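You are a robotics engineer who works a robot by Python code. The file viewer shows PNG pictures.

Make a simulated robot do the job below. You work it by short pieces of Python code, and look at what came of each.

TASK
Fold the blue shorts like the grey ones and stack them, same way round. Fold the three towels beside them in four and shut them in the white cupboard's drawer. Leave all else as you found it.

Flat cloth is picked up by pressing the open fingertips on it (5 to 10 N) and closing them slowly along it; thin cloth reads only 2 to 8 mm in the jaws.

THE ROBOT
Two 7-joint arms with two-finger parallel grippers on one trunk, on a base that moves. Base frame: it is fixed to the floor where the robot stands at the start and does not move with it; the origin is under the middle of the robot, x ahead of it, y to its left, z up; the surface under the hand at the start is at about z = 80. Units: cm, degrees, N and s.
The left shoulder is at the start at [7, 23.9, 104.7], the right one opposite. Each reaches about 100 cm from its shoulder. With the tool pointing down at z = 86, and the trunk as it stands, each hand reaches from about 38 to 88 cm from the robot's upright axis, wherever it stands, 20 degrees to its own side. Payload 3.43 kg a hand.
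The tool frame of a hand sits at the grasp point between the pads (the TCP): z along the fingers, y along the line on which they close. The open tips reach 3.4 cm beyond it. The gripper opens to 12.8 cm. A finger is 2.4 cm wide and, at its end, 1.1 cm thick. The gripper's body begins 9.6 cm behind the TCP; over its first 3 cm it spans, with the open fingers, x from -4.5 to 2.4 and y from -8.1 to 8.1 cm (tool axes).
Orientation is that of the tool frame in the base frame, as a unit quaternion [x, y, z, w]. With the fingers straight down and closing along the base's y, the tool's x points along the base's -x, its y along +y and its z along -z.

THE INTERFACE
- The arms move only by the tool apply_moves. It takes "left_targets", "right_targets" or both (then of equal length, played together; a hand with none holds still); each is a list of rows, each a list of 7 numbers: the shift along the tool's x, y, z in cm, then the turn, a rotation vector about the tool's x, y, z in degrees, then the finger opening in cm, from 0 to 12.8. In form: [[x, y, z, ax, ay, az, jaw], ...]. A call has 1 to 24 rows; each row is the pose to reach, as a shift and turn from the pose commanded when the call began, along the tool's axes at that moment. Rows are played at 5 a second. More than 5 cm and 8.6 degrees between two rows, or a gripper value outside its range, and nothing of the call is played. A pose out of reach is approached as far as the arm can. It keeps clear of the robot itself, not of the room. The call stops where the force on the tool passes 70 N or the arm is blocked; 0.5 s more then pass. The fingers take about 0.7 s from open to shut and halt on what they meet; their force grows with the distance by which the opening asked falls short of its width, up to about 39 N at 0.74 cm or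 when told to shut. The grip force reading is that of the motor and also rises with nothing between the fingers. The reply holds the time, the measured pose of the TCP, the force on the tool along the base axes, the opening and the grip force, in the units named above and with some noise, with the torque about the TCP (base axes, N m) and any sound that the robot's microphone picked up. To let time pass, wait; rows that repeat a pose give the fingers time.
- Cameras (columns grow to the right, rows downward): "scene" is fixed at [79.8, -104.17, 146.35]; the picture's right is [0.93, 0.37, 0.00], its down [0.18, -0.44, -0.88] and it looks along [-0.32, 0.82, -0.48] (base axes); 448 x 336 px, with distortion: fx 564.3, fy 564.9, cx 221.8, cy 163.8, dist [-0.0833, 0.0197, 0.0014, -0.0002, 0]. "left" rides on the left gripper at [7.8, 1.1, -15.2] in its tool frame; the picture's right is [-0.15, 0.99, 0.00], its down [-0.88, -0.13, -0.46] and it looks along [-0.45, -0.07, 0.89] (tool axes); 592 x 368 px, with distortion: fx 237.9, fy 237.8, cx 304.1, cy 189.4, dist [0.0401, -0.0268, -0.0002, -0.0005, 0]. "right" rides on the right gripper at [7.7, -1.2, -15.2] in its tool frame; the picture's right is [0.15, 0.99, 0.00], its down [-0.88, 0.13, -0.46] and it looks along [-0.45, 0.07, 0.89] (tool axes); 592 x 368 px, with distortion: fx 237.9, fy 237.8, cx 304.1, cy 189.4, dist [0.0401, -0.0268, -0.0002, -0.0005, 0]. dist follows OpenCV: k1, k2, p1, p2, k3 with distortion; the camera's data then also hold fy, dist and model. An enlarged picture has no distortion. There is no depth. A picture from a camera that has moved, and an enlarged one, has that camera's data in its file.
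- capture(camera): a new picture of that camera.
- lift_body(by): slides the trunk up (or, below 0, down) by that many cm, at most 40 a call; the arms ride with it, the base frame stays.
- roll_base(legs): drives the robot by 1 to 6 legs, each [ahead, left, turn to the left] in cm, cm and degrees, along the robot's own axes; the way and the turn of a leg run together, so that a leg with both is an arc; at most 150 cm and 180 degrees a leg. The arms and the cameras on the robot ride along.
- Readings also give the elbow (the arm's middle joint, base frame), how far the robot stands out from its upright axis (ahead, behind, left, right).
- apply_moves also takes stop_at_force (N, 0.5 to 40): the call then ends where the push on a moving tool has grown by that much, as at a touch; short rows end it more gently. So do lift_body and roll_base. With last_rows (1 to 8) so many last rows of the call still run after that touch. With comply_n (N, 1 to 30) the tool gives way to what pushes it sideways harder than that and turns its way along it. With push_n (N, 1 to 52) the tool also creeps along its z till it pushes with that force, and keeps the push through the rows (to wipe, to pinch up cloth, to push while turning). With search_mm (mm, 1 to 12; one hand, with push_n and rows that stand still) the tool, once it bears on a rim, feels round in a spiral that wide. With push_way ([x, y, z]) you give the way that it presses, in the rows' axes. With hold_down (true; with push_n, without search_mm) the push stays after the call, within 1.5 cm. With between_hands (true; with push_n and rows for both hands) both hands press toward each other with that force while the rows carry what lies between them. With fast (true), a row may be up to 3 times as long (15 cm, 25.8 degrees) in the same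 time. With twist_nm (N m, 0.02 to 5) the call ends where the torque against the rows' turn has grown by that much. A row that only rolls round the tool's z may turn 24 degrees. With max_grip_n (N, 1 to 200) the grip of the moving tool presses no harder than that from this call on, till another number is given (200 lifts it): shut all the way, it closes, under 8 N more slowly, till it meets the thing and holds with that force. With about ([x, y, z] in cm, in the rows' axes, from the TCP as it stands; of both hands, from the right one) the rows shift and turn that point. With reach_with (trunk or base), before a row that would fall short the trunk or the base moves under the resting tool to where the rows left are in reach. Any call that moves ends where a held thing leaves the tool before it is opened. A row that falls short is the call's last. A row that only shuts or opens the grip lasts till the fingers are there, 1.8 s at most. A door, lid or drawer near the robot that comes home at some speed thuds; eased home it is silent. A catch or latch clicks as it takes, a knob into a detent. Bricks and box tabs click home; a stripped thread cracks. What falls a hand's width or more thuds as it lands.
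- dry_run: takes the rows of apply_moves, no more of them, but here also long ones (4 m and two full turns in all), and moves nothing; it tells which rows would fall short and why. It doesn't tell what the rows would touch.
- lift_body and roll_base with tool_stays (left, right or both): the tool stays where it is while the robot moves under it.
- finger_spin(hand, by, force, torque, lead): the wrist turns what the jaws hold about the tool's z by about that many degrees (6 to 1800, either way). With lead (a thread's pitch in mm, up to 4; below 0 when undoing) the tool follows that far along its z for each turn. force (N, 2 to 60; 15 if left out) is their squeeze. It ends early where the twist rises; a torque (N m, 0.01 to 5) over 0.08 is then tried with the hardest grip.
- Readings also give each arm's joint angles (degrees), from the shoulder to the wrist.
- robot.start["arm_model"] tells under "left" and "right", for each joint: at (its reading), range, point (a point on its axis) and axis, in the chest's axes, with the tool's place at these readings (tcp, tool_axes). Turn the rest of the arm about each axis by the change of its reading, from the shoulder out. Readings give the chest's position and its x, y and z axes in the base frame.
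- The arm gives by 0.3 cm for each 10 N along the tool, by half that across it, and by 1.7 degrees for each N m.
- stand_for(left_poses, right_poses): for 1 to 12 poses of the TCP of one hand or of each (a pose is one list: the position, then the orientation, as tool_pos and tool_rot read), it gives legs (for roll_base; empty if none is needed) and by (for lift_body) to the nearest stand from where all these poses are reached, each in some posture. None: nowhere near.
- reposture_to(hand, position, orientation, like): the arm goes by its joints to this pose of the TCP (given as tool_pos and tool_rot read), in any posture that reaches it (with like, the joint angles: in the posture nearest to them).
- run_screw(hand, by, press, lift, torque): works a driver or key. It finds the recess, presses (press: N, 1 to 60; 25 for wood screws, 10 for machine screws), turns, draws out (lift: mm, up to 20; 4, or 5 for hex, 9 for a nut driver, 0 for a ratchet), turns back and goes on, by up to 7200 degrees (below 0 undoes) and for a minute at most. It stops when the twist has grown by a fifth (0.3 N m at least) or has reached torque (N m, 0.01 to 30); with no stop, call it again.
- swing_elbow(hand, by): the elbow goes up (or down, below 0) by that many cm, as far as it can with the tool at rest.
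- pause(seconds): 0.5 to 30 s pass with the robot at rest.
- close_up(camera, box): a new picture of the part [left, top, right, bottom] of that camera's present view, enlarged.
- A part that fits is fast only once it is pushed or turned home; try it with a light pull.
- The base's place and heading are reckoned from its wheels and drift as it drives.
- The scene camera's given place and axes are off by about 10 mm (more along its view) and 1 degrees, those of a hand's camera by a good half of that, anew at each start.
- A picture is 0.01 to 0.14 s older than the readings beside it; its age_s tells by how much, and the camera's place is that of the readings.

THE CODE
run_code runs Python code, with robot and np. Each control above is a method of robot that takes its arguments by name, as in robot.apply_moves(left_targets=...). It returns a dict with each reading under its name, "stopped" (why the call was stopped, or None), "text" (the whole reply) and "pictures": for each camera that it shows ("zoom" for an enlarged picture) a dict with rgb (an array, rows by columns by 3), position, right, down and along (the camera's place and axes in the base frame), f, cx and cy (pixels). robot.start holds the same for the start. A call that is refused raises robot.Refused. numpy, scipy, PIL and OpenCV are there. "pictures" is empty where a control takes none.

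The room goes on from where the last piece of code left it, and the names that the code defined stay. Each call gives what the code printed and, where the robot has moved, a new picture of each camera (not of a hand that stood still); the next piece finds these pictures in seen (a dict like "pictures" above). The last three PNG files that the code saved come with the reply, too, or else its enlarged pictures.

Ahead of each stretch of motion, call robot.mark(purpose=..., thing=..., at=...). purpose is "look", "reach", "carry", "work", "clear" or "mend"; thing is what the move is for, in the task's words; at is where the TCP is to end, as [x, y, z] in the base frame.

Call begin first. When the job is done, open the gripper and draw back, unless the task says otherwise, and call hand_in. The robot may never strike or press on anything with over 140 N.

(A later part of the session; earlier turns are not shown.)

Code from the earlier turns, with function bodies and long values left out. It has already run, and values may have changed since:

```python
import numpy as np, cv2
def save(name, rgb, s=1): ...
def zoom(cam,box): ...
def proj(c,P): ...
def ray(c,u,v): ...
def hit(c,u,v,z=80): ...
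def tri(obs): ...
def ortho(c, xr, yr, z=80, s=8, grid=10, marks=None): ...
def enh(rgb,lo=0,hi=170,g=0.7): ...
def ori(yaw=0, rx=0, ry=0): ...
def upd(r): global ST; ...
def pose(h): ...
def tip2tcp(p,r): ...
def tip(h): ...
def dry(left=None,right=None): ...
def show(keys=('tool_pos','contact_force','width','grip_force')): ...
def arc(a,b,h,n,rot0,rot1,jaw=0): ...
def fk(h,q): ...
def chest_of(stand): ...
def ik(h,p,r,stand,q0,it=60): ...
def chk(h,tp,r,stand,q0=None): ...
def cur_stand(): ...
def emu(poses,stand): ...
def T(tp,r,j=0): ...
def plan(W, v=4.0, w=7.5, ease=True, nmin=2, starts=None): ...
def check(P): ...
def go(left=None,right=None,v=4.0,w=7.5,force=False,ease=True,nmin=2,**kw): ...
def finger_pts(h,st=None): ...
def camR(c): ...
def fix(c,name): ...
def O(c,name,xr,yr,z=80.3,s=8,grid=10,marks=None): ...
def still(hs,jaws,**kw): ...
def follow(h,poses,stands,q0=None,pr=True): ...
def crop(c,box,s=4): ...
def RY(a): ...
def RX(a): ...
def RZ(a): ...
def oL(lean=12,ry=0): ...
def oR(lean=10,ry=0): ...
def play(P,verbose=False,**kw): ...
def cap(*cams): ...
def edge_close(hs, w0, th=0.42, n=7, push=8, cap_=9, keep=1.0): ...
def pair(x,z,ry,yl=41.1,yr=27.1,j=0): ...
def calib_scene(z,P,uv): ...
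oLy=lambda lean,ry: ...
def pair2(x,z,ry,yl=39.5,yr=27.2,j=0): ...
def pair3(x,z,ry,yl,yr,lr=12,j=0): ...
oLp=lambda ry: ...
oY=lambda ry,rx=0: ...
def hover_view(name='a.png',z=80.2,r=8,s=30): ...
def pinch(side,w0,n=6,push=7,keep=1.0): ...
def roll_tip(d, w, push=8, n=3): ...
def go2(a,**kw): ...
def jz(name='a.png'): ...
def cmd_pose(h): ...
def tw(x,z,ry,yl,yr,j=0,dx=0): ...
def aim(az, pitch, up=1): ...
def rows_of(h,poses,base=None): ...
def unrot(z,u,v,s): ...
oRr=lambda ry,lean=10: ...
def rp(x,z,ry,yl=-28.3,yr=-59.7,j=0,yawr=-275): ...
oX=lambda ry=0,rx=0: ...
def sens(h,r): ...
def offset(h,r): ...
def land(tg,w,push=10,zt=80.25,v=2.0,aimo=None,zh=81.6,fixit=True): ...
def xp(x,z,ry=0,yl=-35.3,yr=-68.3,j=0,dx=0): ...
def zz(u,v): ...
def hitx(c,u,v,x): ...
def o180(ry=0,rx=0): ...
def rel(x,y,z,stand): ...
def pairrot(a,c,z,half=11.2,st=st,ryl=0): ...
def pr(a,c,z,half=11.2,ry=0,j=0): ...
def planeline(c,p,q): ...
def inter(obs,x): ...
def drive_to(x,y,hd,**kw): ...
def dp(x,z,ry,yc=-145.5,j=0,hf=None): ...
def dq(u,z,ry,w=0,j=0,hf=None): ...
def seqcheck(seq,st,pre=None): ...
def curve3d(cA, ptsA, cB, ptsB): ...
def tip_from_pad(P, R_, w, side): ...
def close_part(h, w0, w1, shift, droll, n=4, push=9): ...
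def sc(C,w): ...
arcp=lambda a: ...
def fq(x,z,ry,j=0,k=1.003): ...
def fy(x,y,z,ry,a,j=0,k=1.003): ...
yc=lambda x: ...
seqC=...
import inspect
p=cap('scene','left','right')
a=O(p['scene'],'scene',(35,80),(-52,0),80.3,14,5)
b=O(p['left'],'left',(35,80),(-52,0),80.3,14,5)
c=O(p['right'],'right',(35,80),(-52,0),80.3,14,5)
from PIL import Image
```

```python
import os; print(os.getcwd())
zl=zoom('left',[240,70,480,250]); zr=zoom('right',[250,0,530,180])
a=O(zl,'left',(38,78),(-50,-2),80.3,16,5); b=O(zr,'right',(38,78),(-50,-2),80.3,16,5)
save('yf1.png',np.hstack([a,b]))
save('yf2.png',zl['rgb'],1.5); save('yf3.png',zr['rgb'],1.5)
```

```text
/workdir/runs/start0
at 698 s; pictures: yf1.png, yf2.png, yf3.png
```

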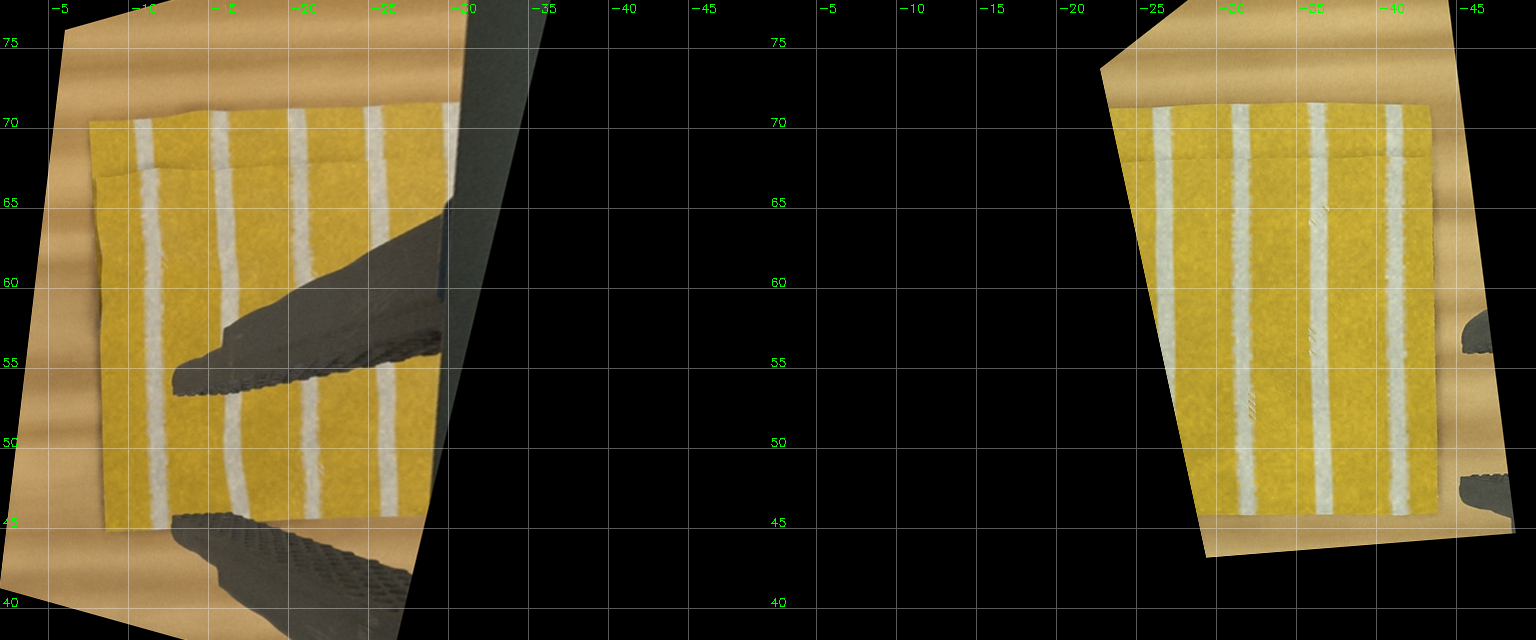

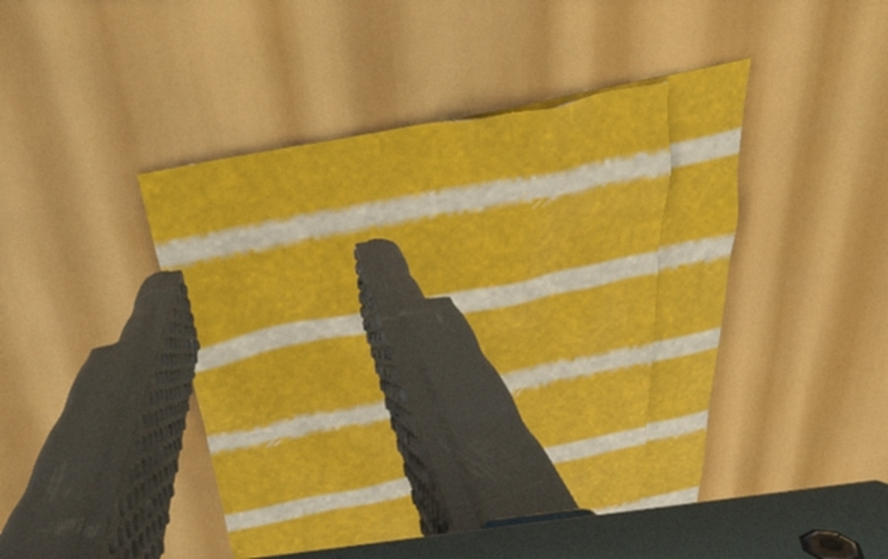

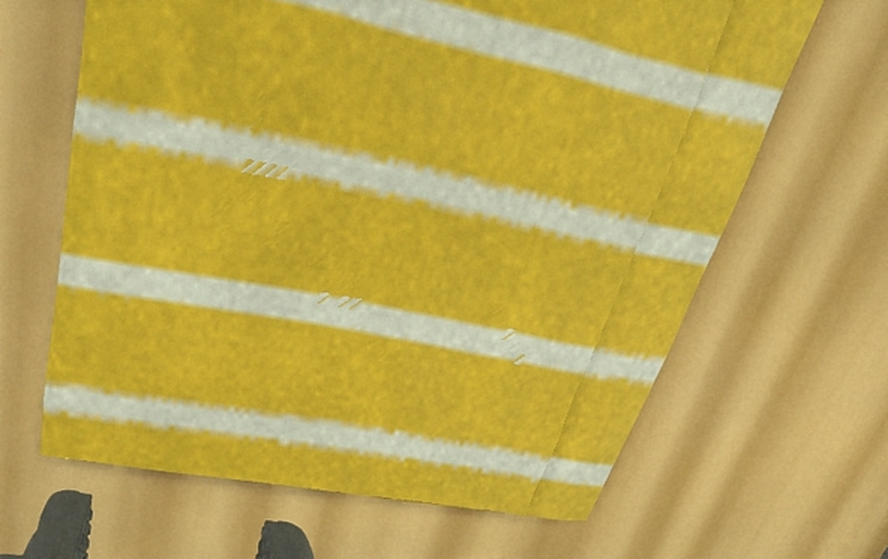

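```python
import linecache
ks=[k for k in linecache.cache if not k.startswith('/')]
print(len(ks),ks[:3],ks[-3:])
src={k:''.join(linecache.cache[k][2]) for k in ks if len(linecache.cache[k])>2}
idx=[i for i,k in enumerate(src) if 'pr(3,' in src[k] or 'pr(58' in src[k]]
print(idx)
K=list(src)
if idx:
    i=idx[-2] if len(idx)>1 else idx[-1]
    for k in K[max(0,i-4):i+9]: print('#-----',k); print(src[k])
```

```text
231 ['code0', 'code1', 'code2'] ['code228', 'code229', 'code230']
[148, 195, 196, 230]
#----- code192
robot.mark(purpose='reach',thing='green towel (middle of its two long edges)',at=[71.5,-28.5,90])
Rl=ori(-178.4,0,6); Rr=ori(-178.4,0,0)
WL=[([64,-17,98],ori(-130),5.5),([71.5,-28.4,97],Rl,5.5)]; WR=[([50,-40,98],ori(-130),5.5),([50.5,-29.1,97],Rr,5.5)]
go(left=WL,right=WR)
upd(robot.lift_body(by=-8)); show()
c=cap('left','right'); S42=c
save('a.png',np.hstack([O(c['left'],'left',(44,78),(-52,-6),z=80.25,s=13,grid=5),O(c['right'],'right',(44,78),(-52,-6),z=80.25,s=13,grid=5)]))
save('b.png',zoom('left',[224,80,384,180])['rgb'],2)

#----- code193
robot.mark(purpose='work',thing='green towel (bare the lower layer for the second fold)',at=[48.8,-29.2,83.6])
land({'right':((51.0,-29.15),Rr)},5.5,zt=80.3,push=6,v=3.0)
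# tool x points to +x here
r=upd(robot.apply_moves(right_targets=[[-2.2*f,0,0,0,0,0,5.5] for f in (0.15,0.35,0.55,0.75,0.9,1,1)],push_n=5)); show()
c=cap('left','right')
save('a.png',np.hstack([O(c['left'],'left',(44,78),(-52,-6),z=80.25,s=13,grid=5),O(c['right'],'right',(44,78),(-52,-6),z=80.25,s=13,grid=5)]))
save('b.png',zoom('left',[224,80,384,180])['rgb'],2)

#----- code194
robot.mark(purpose='reach',thing='green towel (middle of its two long edges)',at=[69.0,-28.85,83.6])
Rl=ori(-177,0,0); Rr=ori(-177,0.3,0)
go(left=[([70.5,-28.6,86],ori(-177.5,0,3),5.5)],right=[(tip('right')+[0,0,1.2],pose('right')[1],5.5)],v=2.5)
land({'left':((69.0,-28.85),Rl),'right':((47.9,-29.95),Rr)},5.5,zt={'left':80.3,'right':80.2},v=2.5)
jz('a.png')
robot.mark(purpose='work',thing='green towel (pinch for the second fold)',at=[69.0,-28.85,83.6])
pinch({'left':0,'right':0},5.4,n=10,push=10); show(); jz('b.png')

#----- code195
L_=fix(cap('left')['left'],'left'); print(hit(L_,483,113,80.3),hit(L_,486,137,80.2))
robot.mark(purpose='work',thing='green towel (second fold)',at=[69,-29,104])
mid=(tip('left')+tip('right'))/2; hf=np.linalg.norm((tip('left')-tip('right'))[:2])/2; print(mid,hf)
go2([pr(3,mid,83,hf),pr(3,mid,91,hf)],v=2.5); show()
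c=cap(); save('a.png',zoom('scene',[180,190,400,336])['rgb'],2); jz('b.png')

#----- code196
go2([pr(3,mid,98,hf),pr(25,mid+[-1,0.5,0],101.5,hf),pr(58,mid+[-1.5,1,0],102.5,hf),pr(90,[57,-27.6],102.5,hf)],v=3.0,w=6); show()
c=cap(); save('a.png',c['scene']['rgb'],2); jz('b.png')

#----- code197
robot.mark(purpose='carry',thing="green towel to the drawer",at=[8,-145,105.8])
r=upd(robot.roll_base(legs=[[-43,-30,0],[-8,-87.5,0]])); show()
c=cap('left','right'); S43=c; save('a.png',c['left']['rgb'],2); save('b.png',c['right']['rgb'],2)

#----- code198
L_=fix(S43['left'],'left'); R_=fix(S43['right'],'right')
a_,b_=hit(L_,375/2,63/2,82.3),hit(R_,462/2,393/2,82.3); print('front top inner',a_,b_,np.degrees(np.arctan2(b_[0]-a_[0],a_[1]-b_[1])))
a_,b_=hit(L_,432/2,129/2,78.6),hit(R_,483/2,340/2,78.6); print('box inner',a_,b_,(a_+b_)/2)
print('granite edge',hit(L_,930/2,2/2,87.3),hit(L_,895/2,450/2,87.3),hit(R_,848/2,450/2,87.3))
print('red',hit(L_,724/2,182/2,72),hit(L_,549/2,214/2,72),hit(R_,727/2,271/2,72))

#----- code199
DO=np.array([-3.8,-145.2]); DA=3.5; HF=np.linalg.norm(tip('left')-tip('right'))/2; print(HF)
robot.mark(purpose='carry',thing="green towel into the drawer",at=[3.5,-145.5,78])
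w0=-0.3
go2([dq(22,97,-8,w0),dq(29.8,90,-16,w0),dq(29.8,86.3,-18,w0),dq(25,84.6,-20,w0),dq(19.5,83.3,-20,w0)],v=2.5); show()
c=cap('left','right'); save('a.png',np.vstack([c['left']['rgb'],c['right']['rgb']]),1.7); jz('b.png')

#----- code200
save('a.png',enh(zoom('left',[275,95,365,160])['rgb']) if False else zoom('left',[275,95,365,160])['rgb'],2)

#----- code201
go2([dq(13.5,79.0,-20,w0),dq(8.0,75.0,-21,w0)],v=2.2); show()
c=cap('left','right'); save('a.png',np.vstack([c['left']['rgb'],c['right']['rgb']]),1.7); save('b.png',zoom('left',[280,85,460,195])['rgb'],2)

#----- code202
robot.mark(purpose='clear',thing="green towel",at=[8,-145,98])
still(['left','right'],[1.8,2.8])
go2([dq(6.3,78.5,-21,w0,j=2.8),dq(7,85,-14,w0,j=3.5),dq(13,93,-5,w0+1.5,j=5.5,hf=13)],v=3); show()
c=cap('left','right'); S44=c
save('a.png',np.hstack([O(c['left'],'left',(-8,28),(-168,-122),z=73,s=13,grid=5),O(c['right'],'right',(-8,28),(-168,-122),z=73,s=13,grid=5)]))
save('b.png',zoom('left',[235,95,395,215])['rgb'],2); save('c.png',zoom('right',[235,20,415,150])['rgb'],2)

#----- code203
y1=fix(ZY1,'right')
for n,p in {'C1':(575,90),'C1 s':(630,135),'C1 l':(480,190),'C2':(745,628),'C2 s':(830,612),'C2 l':(733,555)}.items(): print(n,hit(y1,p[0]/2,p[1]/2,80.2).round(1))
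save('a.png',O(ZY1,'right',(54,94),(-118,-76),z=80.8,s=22,grid=2))

#----- code204
st=(1,-88,0,110)
robot.mark(purpose='reach',thing="yellow towel (corners of its short edge)",at=[75,-80,97])
Lh=([72,-77,96],ori(-131),4.5); Rh=([74,-103,96],ori(-75),4.5)
go(left=emu([Lh],st),right=emu([Rh],st))
r=upd(robot.roll_base(legs=[[12,48,0],[37.5,8,0]])); show()
c=cap('left','right'); S45=c; save('a.png',np.vstack([c['left']['rgb'],c['right']['rgb']]),1.7)
save('b.png',np.hstack([O(c['left'],'left',(56,94),(-112,-72),z=80.5,s=15,grid=2),O(c['right'],'right',(56,94),(-112,-72),z=80.5,s=15,grid=2)]))
at 698 s; pictures: none, as the robot has not moved
```

```python
robot.mark(purpose='reach',thing='yellow towel (middle of its two long edges)',at=[67.7,-26.3,83.6])
Rl=ori(-178,0,0); Rr=ori(-178,0.3,0)
WL=[([61,-15,94],ori(-130),5.5),([67.7,-26.3,87],Rl,5.5)]; WR=[([47.5,-37,93.5],ori(-130),5.5),([46.2,-26.95,87],Rr,5.5)]
go(left=WL,right=WR); show()
c=cap('left','right')
save('ya.png',np.hstack([O(c['left'],'left',(38,78),(-50,-2),z=80.25,s=14,grid=5,marks=[(67.7,-26.3),(46.2,-26.95)]),O(c['right'],'right',(38,78),(-50,-2),z=80.25,s=14,grid=5,marks=[(67.7,-26.3),(46.2,-26.95)])]))
```

```text
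left tool_pos=[67.78, -26.24, 90.29] contact_force=[-0.6, -0.9, 1.6] width=5.54 grip_force=0.1 tip [ 67.8 -26.2  86.9]
right tool_pos=[46.18, -26.93, 90.33] contact_force=[-0.8, 0.0, 0.3] width=5.54 grip_force=0.0 tip [ 46.2 -26.9  86.9]
t 701.2 stopped None base [-3.11, -29.17, 1.1] chest [-2.96, -29.09, 110.53]
at 701 s; pictures: scene, right, left, ya.png
```

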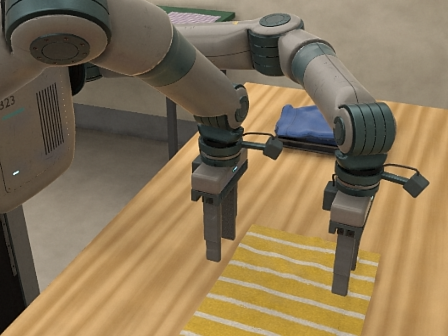

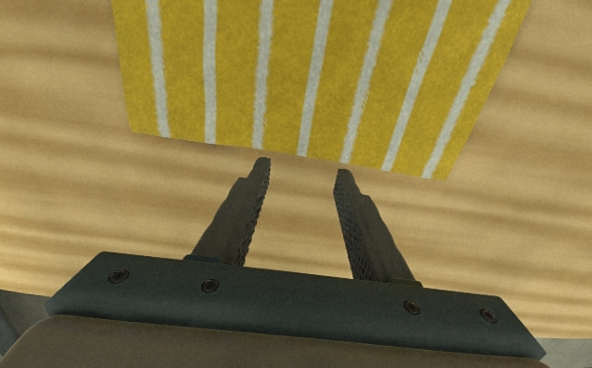

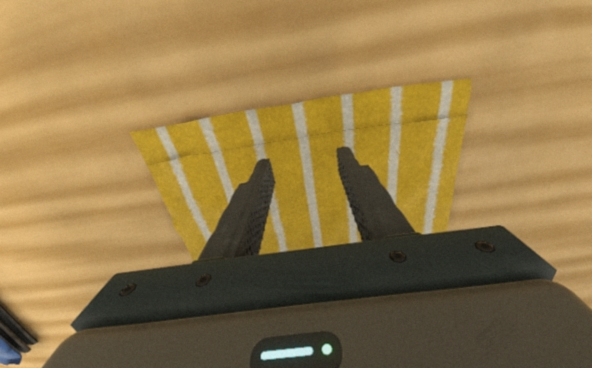

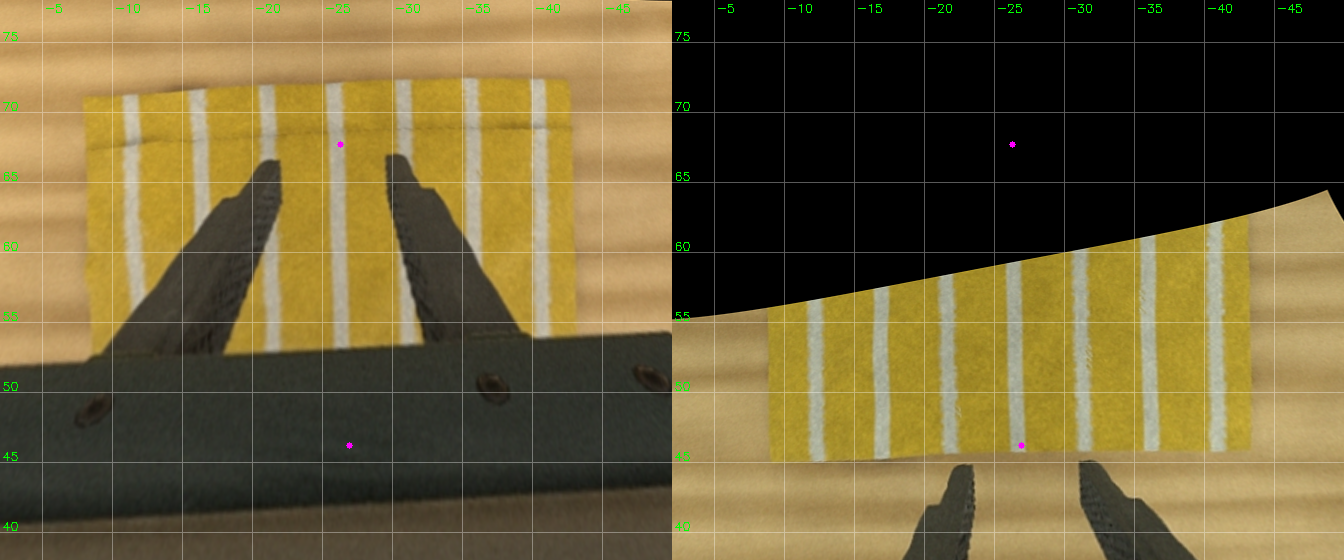

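```python
land({'left':((68.2,-26.15),Rl),'right':((46.2,-26.85),Rr)},5.5,zt={'left':80.3,'right':80.25},v=2.5)
jz('ya.png')
robot.mark(purpose='work',thing='yellow towel (pinch for the second fold)',at=[68.2,-26.15,83.6])
pinch({'left':0,'right':0},5.4,n=10,push=10); show(); jz('yb.png')
```

```text
['left_mean force: [-0.23, -0.81, 1.62]', 'right_mean force: [-0.83, 0.33, 0.09]']
['left_mean force: [0.28, -0.54, 7.67]', 'right_mean force: [-0.64, 0.18, 7.0]']
left F 6.0 offset 3.0 of 3.1 tip [ 68.25 -26.16  80.26] slope 0.12
right F 6.9 offset 2.1 of 3.1 tip [ 46.18 -26.84  80.12] slope -0.23
left F 8.4 offset -1.1 of 3.1 tip [ 68.25 -26.16  80.27] slope 0.46
right F 9.6 offset 1.5 of 3.1 tip [ 46.18 -26.84  80.11] slope 0.01
left F 8.2 offset -1.1 of 3.1 tip [ 68.25 -26.16  80.27] slope 0.46
right F 9.4 offset 0.7 of 3.1 tip [ 46.18 -26.84  80.1 ] slope 0.12
left tool_pos=[68.22, -26.04, 83.67] contact_force=[-0.5, 1.3, 10.0] width=0.29 grip_force=39.2 tip [ 68.2 -26.1  80.3]
right tool_pos=[46.22, -26.67, 83.49] contact_force=[-0.1, 1.8, 10.1] width=0.52 grip_force=5.4 tip [ 46.3 -26.7  80.1]
t 709.7 stopped None base [-3.11, -29.17, 1.1] chest [-3.15, -29.05, 110.56]
at 710 s; pictures: scene, right, left, ya.png, yb.png
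```

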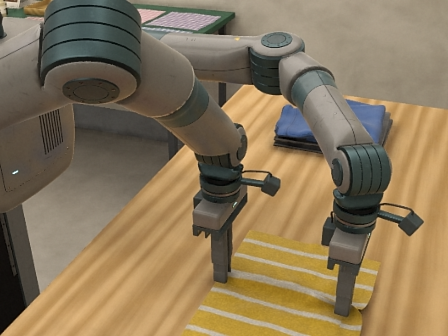

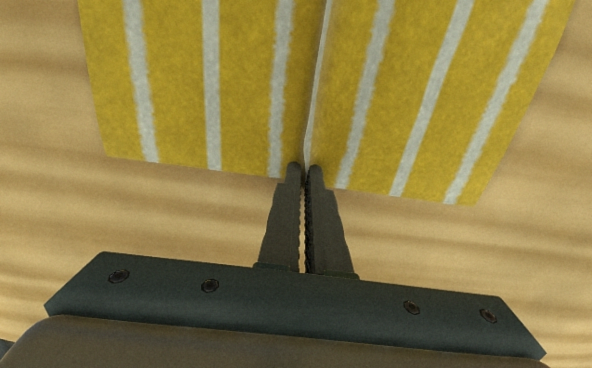

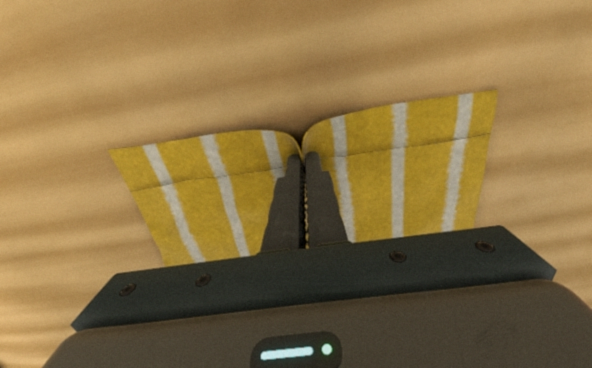

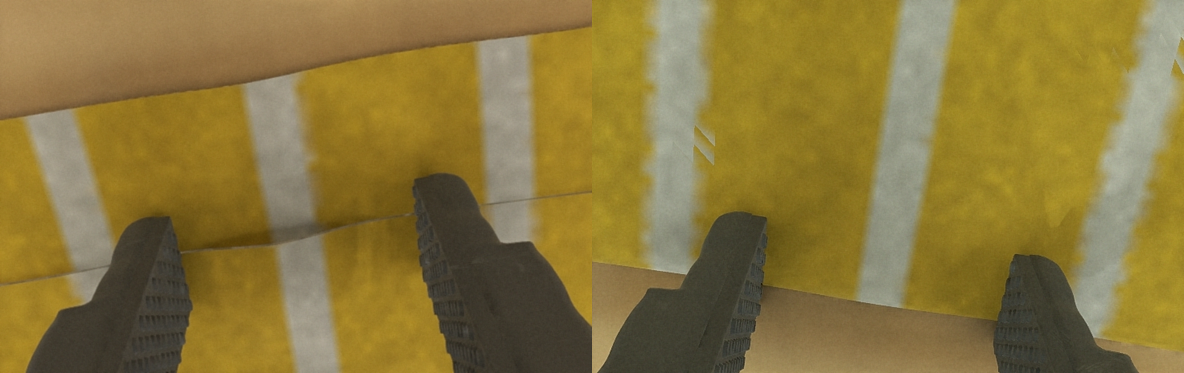

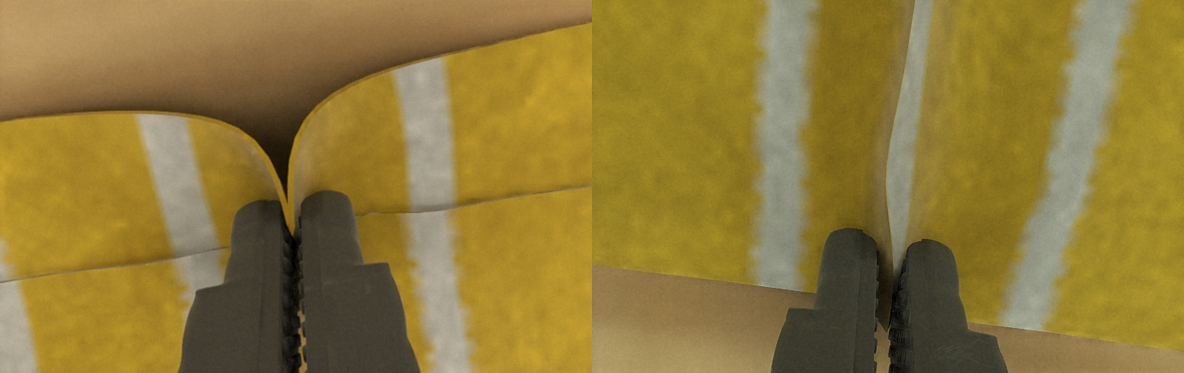

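```python
r=robot.capture(camera='right'); print({k:v for k,v in r.items() if 'grip' in k or 'width' in k})
print(r['text'][:1500])
```

```text
{}
taken
at 710 s; pictures: none, as the robot has not moved
```

```python
robot.mark(purpose='work',thing='yellow towel (second fold)',at=[68,-26,101.4])
mid=(tip('left')+tip('right'))/2; hf=np.linalg.norm((tip('left')-tip('right'))[:2])/2; print(mid,hf)
go2([pr(1.7,mid,83,hf),pr(1.7,mid,91,hf)],v=2.5); show()
c=cap(); save('ya.png',zoom('scene',[170,180,400,336])['rgb'],2); jz('yb.png')
```

```text
[ 57.24741694 -26.36817455  80.18016995] 10.990842423556712
left tool_pos=[68.19, -26.01, 94.25] contact_force=[-0.4, -0.5, 0.7] width=0.26 grip_force=39.1 tip [ 68.2 -26.   90.9]
right tool_pos=[46.35, -26.81, 94.29] contact_force=[-0.7, 0.1, -0.5] width=0.49 grip_force=4.8 tip [ 46.3 -26.8  90.9]
t 711.5 stopped None base [-3.11, -29.17, 1.1] chest [-2.98, -29.1, 110.58]
at 712 s; pictures: scene, right, left, ya.png, yb.png
```

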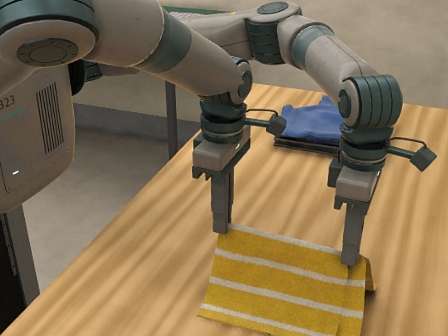

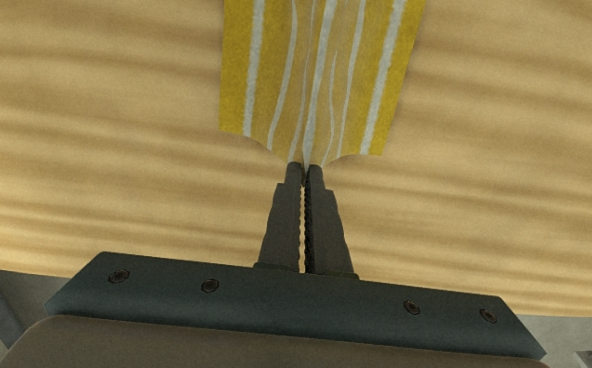

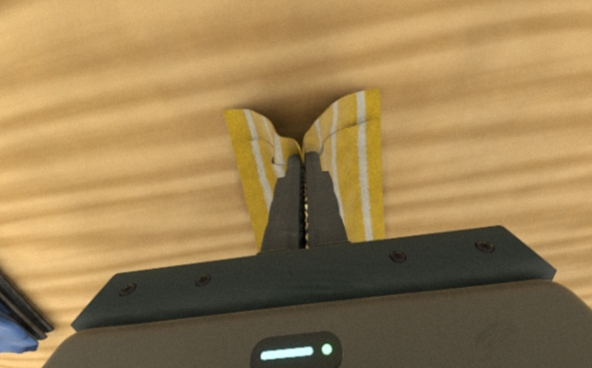

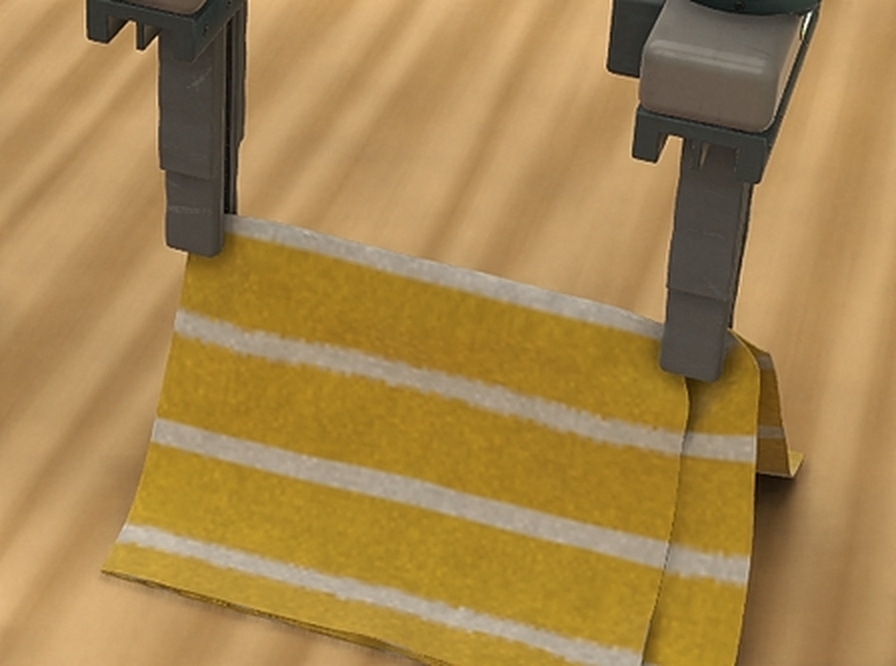

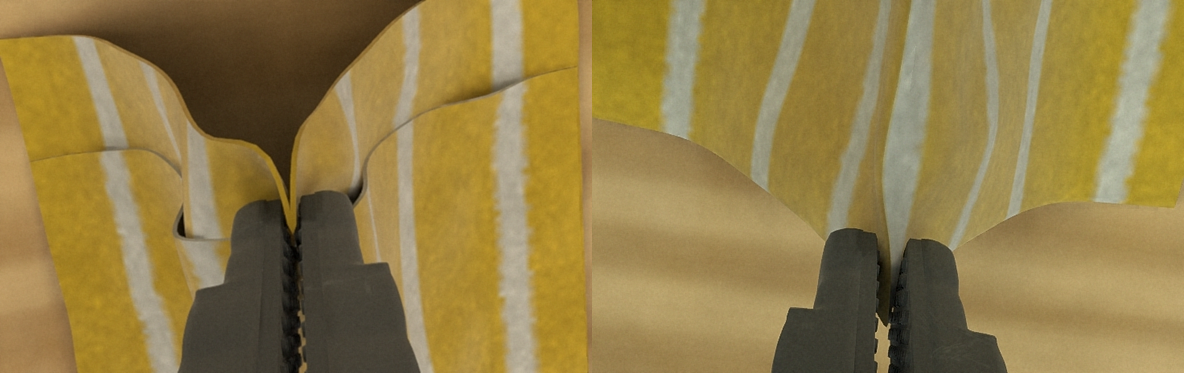

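```python
robot.mark(purpose='carry',thing='yellow towel to the drawer',at=[52.6,-17,105.9])
go2([pr(1.7,mid,98,hf),pr(25,mid+[-1,-0.3,0],101.5,hf),pr(58,mid+[-2.5,-1,0],102.5,hf),pr(91.1,[52.6,-28.1],102.5,hf)],v=3.0,w=6,max_grip_n=200); show()
c=cap(); save('ya.png',c['scene']['rgb'],2); jz('yb.png')
```

```text
left tool_pos=[52.49, -17.11, 105.95] contact_force=[0.7, -0.8, 1.2] width=0.26 grip_force=39.1 tip [ 52.5 -17.1 102.6]
right tool_pos=[52.85, -39.03, 105.91] contact_force=[-1.6, 0.5, -0.3] width=0.49 grip_force=4.9 tip [ 52.9 -39.  102.5]
t 716.0 stopped None base [-3.11, -29.17, 1.1] chest [-3.02, -29.1, 110.61]
at 717 s; pictures: scene, right, left, ya.png, yb.png
```

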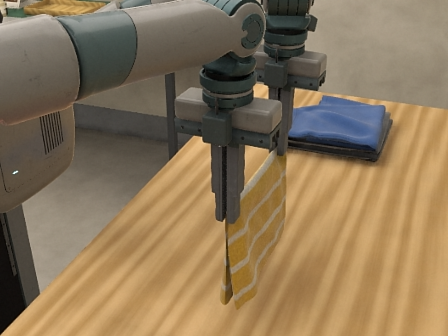

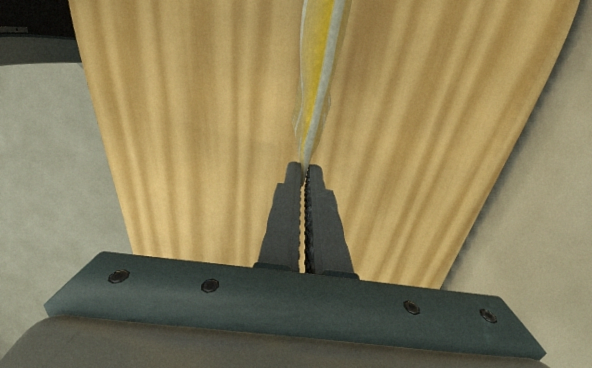

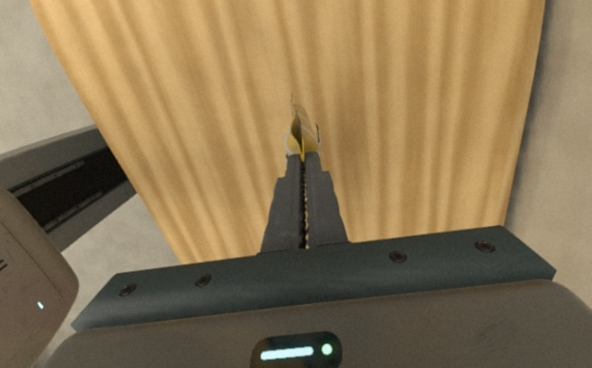

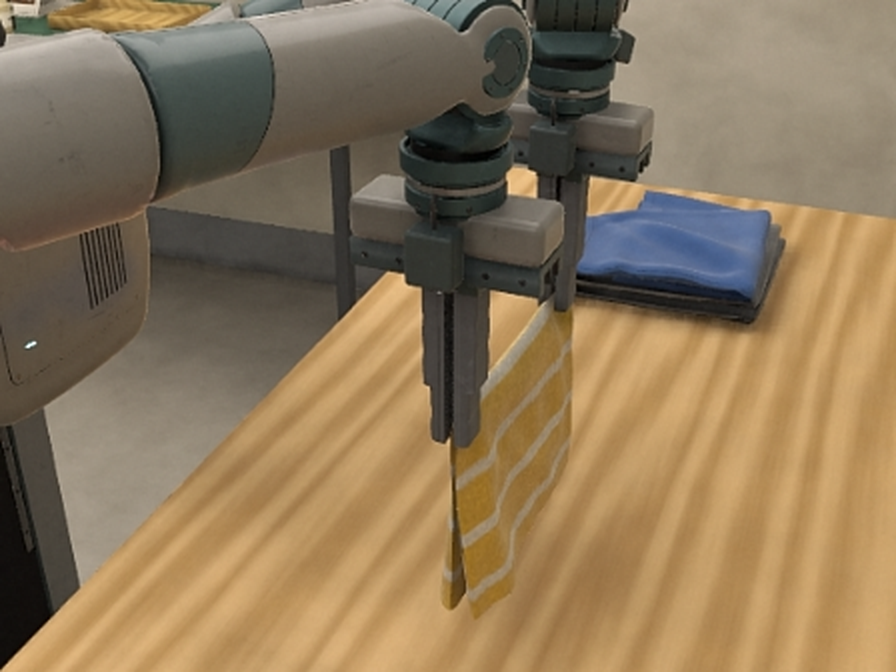

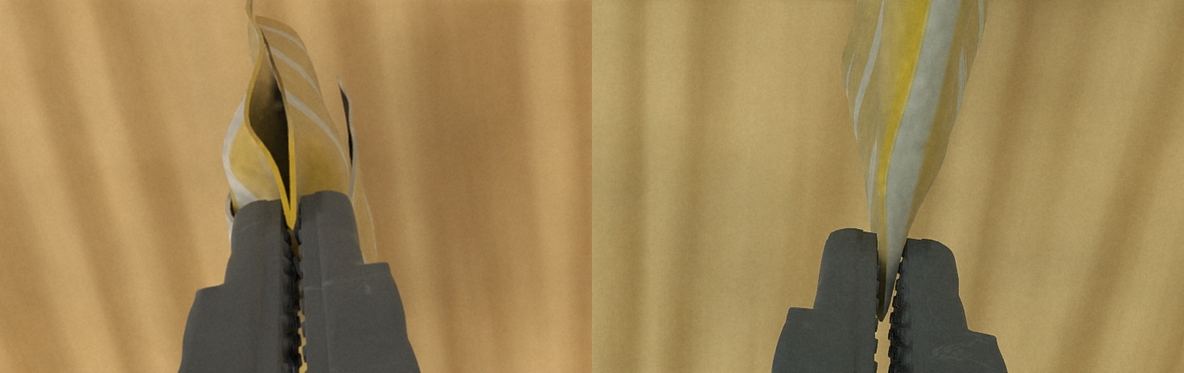

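```python
r=upd(robot.apply_moves(right_targets=[[0.15,0,0,0,0,0,0]]*2,max_grip_n=30)); print(r['text'][:1800]); show(); jz('yb.png')
print(pose('right')[1].as_matrix()[:,0])
```

```text
time_s: 717.3
left_tool_pos: [52.45, -17.11, 105.96]
left_tool_rot: [0.702, 0.712, -0.002, -0.003]
left_contact_force: [1.2, -0.6, 1.4]
left_torque: [0.08, 0.22, -0.04]
left_width: 0.26
left_grip_force: 38.9
left_joint angles: [121.8, 27.9, -104.7, 101.3, 117.6, -86.2, -21.6]
left_elbow: [36.6, 12.9, 130.6]
right_tool_pos: [52.8, -38.89, 105.92]
right_tool_rot: [0.699, 0.715, -0.001, 0.002]
right_contact_force: [-1.3, 0.5, -0.4]
right_torque: [-0.1, -0.25, -0.03]
right_width: 0.31
right_grip_force: 35.1
right_joint angles: [120.6, 28.2, -102.8, 101.8, -63.8, 87.3, -20.3]
right_elbow: [38.5, -69.7, 130.0]
right joints allow a turn about the tool's z of: [220.0, -160.0]
trunk travel left (down, up): [-58.6, 35.4]
robot x, y, heading: [-3.11, -29.17, 1.1]
stands out: [63.0, 30.0, 49.0, 49.0]
chest position: [-3.02, -29.1, 110.61]
chest axes: [[0.9998, 0.0196, -0.0043], [-0.0196, 0.9998, 0.0], [0.0043, 0.0001, 1.0]]
left tool_pos=[52.45, -17.11, 105.96] contact_force=[1.2, -0.6, 1.4] width=0.26 grip_force=38.9 tip [ 52.4 -17.1 102.6]
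right tool_pos=[52.8, -38.89, 105.92] contact_force=[-1.3, 0.5, -0.4] width=0.31 grip_force=35.1 tip [ 52.8 -38.9 102.5]
t 717.3 stopped None base [-3.11, -29.17, 1.1] chest [-3.02, -29.1, 110.61]
[-0.02262482  0.99973496 -0.00425872]
at 717 s; pictures: scene, yb.png
```

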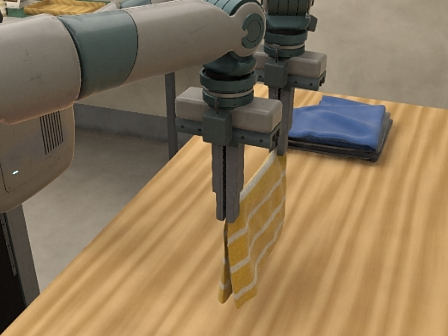

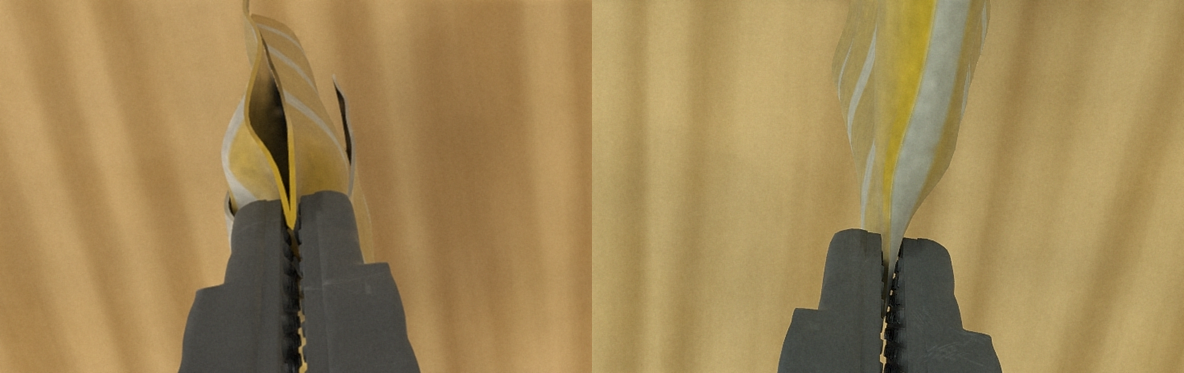

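```python
robot.mark(purpose='carry',thing="yellow towel to the drawer",at=[7.4,-133,105.9])
r=upd(robot.roll_base(legs=[[-39,-29,0],[-8.4,-85.5,0]])); show()
c=cap('left','right'); S60=c; save('ya.png',c['left']['rgb'],2); save('yb.png',c['right']['rgb'],2)
```

```text
left tool_pos=[7.24, -132.23, 105.95] contact_force=[-0.5, -1.1, 0.6] width=0.26 grip_force=38.4 tip [   7.2 -132.2  102.6]
right tool_pos=[7.71, -153.99, 105.87] contact_force=[-0.7, 0.3, -0.3] width=0.31 grip_force=35.5 tip [   7.7 -154.   102.5]
t 724.7 stopped None base [-48.78, -144.47, 1.7] chest [-48.18, -144.46, 110.61]
at 725 s; pictures: scene, right, left, ya.png, yb.png
```

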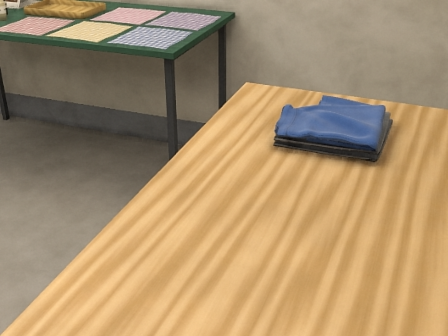

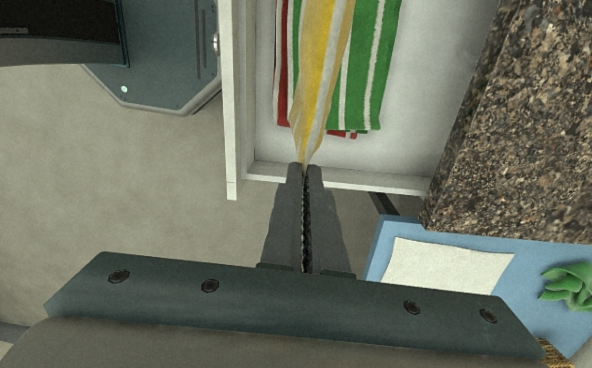

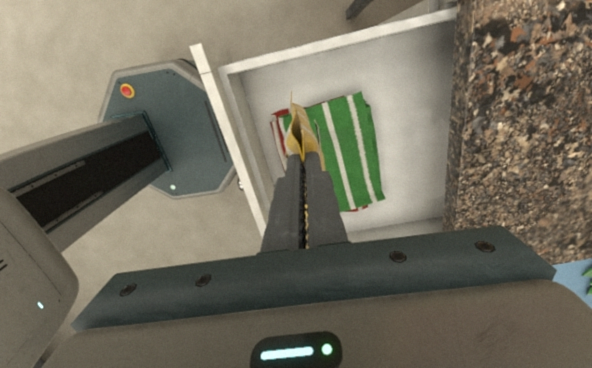

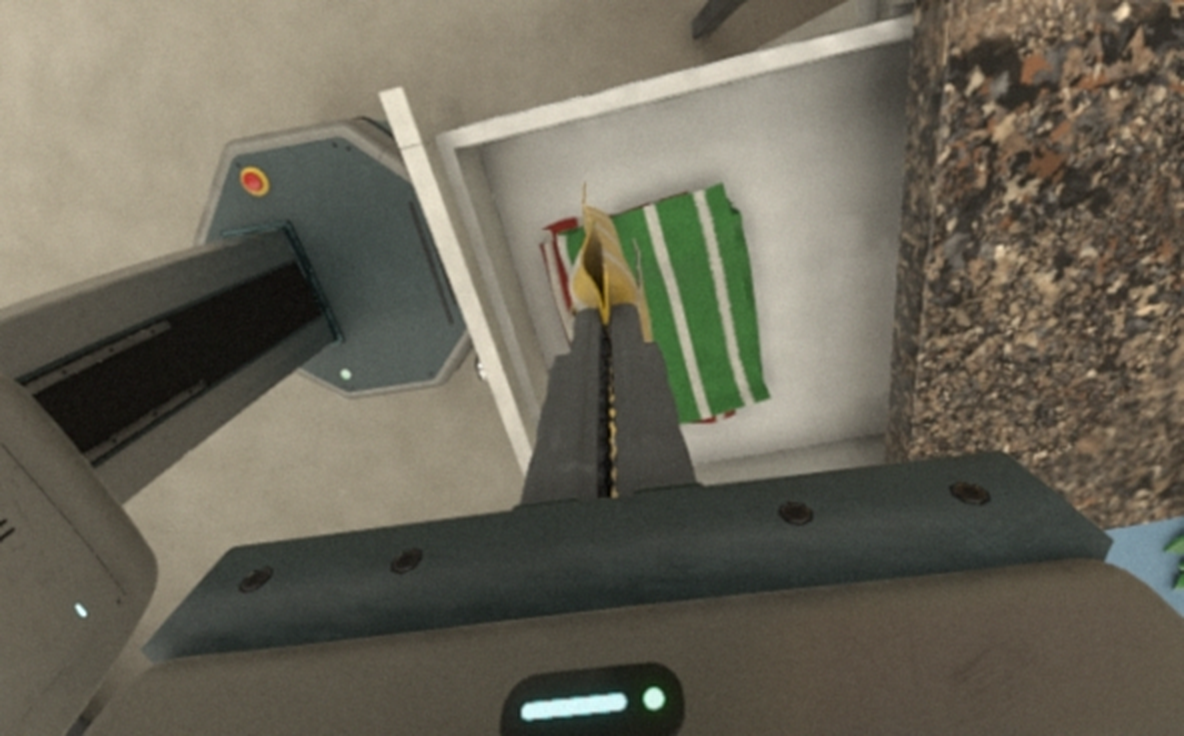

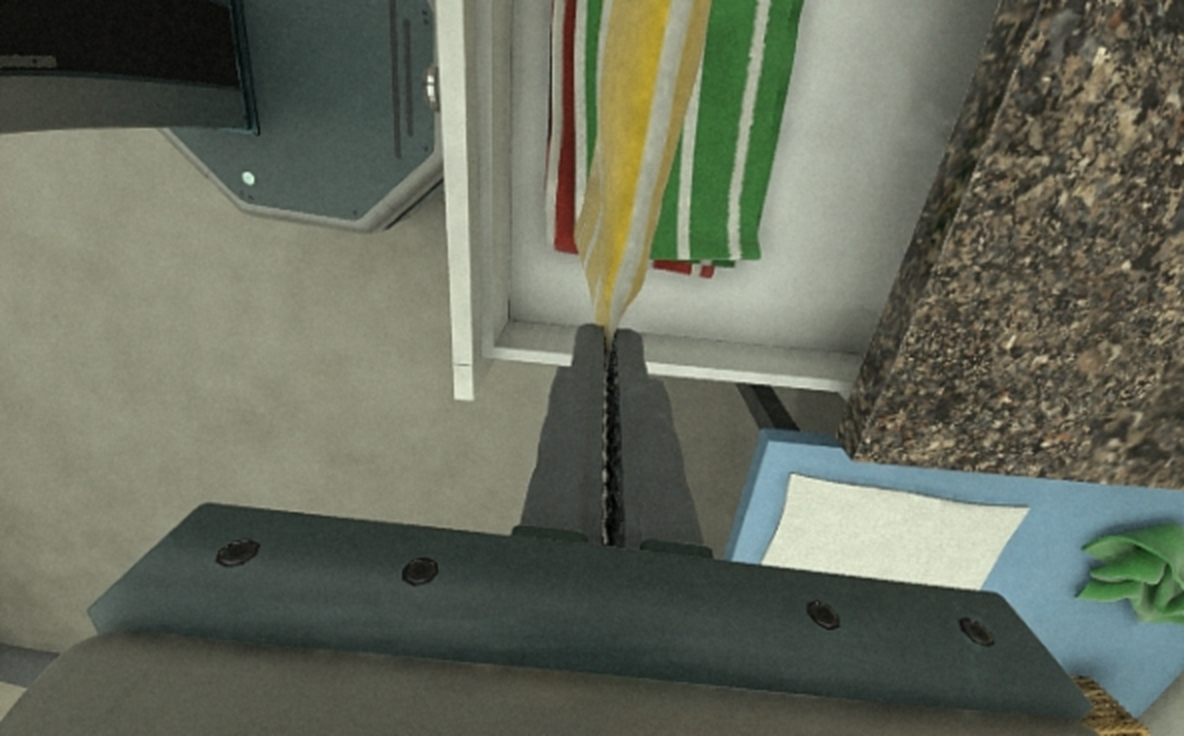

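```python
L_=fix(S60['left'],'left'); R_=fix(S60['right'],'right')
a_,b_=hit(L_,402/2,88/2,82.3),hit(R_,474/2,400/2,82.3); print('front top inner',a_,b_,np.degrees(np.arctan2(b_[0]-a_[0],a_[1]-b_[1])))
a_,b_=hit(L_,455/2,149/2,78.6),hit(R_,495/2,346/2,78.6); print('box inner',a_,b_,(a_+b_)/2,np.degrees(np.arctan2(b_[0]-a_[0],a_[1]-b_[1])))
print('left rim',hit(L_,900/2,38/2,78.6),'right rim',hit(R_,845/2,380/2,78.6))
print('granite edge',hit(L_,950/2,2/2,87.3),hit(L_,912/2,450/2,87.3),hit(R_,853/2,458/2,87.3),hit(R_,1040/2,2/2,87.3))
print('green',hit(L_,723/2,184/2,72.6),hit(L_,770/2,398/2,72.6),hit(R_,760/2,258/2,72.6),hit(L_,565/2,233/2,72.6),'red',hit(L_,543/2,227/2,72.2),hit(R_,555/2,249/2,72.2))
save('ya.png',np.hstack([O(S60['left'],'left',(-10,36),(-170,-118),z=72.5,s=13,grid=5),O(S60['right'],'right',(-10,36),(-170,-118),z=72.5,s=13,grid=5)]))
```

```text
front top inner [  -5.90005949 -120.47141416   82.3       ] [  -1.94790576 -169.73752414   82.3       ] 4.586476448474828
box inner [  -4.43949182 -124.60001225   78.6       ] [  -1.09735672 -165.69723082   78.6       ] [  -2.76842427 -145.14862154   78.6       ] 4.649214166344323
left rim [  29.68417628 -121.84743077   78.6       ] right rim [  33.10537085 -163.22411377   78.6       ]
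granite edge [  27.91056954 -121.06087556   87.3       ] [  30.58369995 -152.42257152   87.3       ] [  31.19157475 -166.5998304    87.3       ] [  28.93957335 -135.33617802   87.3       ]
green [  18.00873558 -130.72531921   72.6       ] [  22.97341362 -154.79084096   72.6       ] [  23.19162272 -154.25052629   72.6       ] [   2.44617189 -133.16858711   72.6       ] red [   0.33005514 -132.39047445   72.2       ] [   2.92097643 -157.06238472   72.2       ]
at 725 s; pictures: ya.png
```

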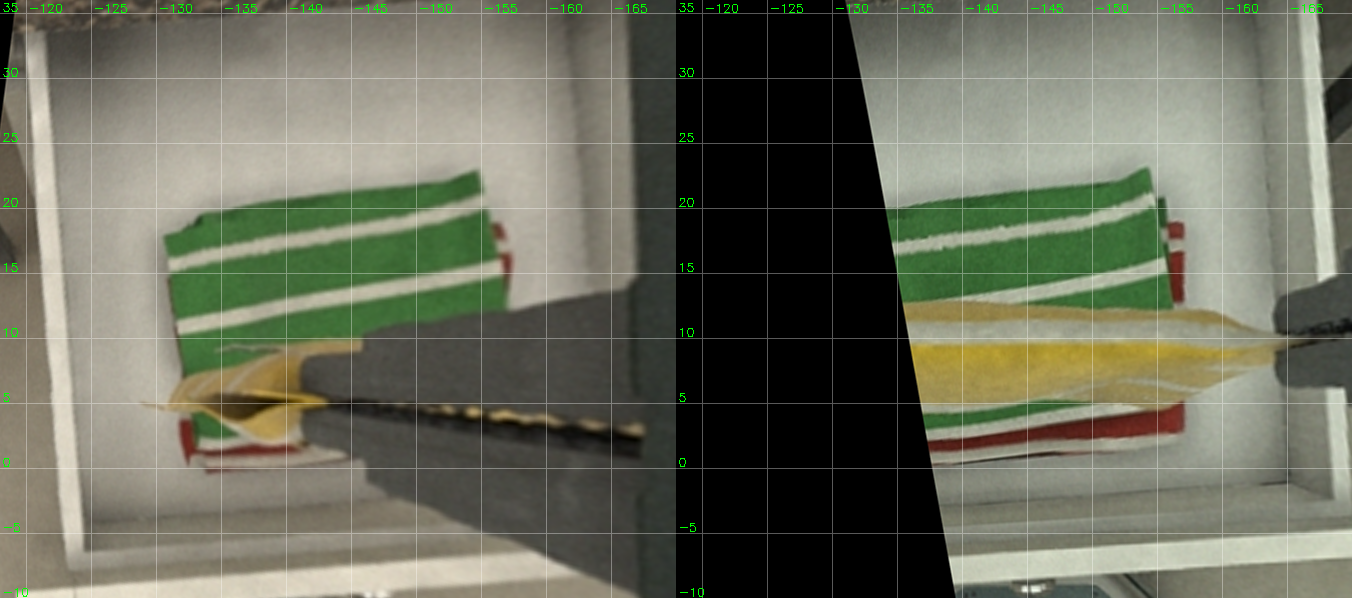

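```python
DO=np.array([-2.77,-145.15]); DA=4.6; HF=np.linalg.norm(tip('left')-tip('right'))/2; print(HF)
robot.mark(purpose='carry',thing="yellow towel into the drawer",at=[4.5,-145.7,79])
w0=-1.1
go2([dq(22,97.5,-8,w0),dq(29.6,90.3,-16,w0),dq(29.6,86.3,-18,w0),dq(25,84.8,-20,w0),dq(20,83.8,-20,w0)],v=2.5); show()
c=cap('left','right'); save('ya.png',np.vstack([c['left']['rgb'],c['right']['rgb']]),1.7); jz('yb.png')
```

```text
10.89240604539075
left tool_pos=[15.17, -133.91, 86.98] contact_force=[-1.1, -0.5, 1.6] width=0.26 grip_force=39.5 tip [  16.3 -133.8   83.8]
right tool_pos=[16.94, -155.66, 86.96] contact_force=[-0.7, 0.2, 0.0] width=0.31 grip_force=34.8 tip [  18.1 -155.6   83.8]
t 729.9 stopped None base [-48.78, -144.48, 1.7] chest [-48.15, -144.55, 110.61]
at 730 s; pictures: scene, right, left, ya.png, yb.png
```

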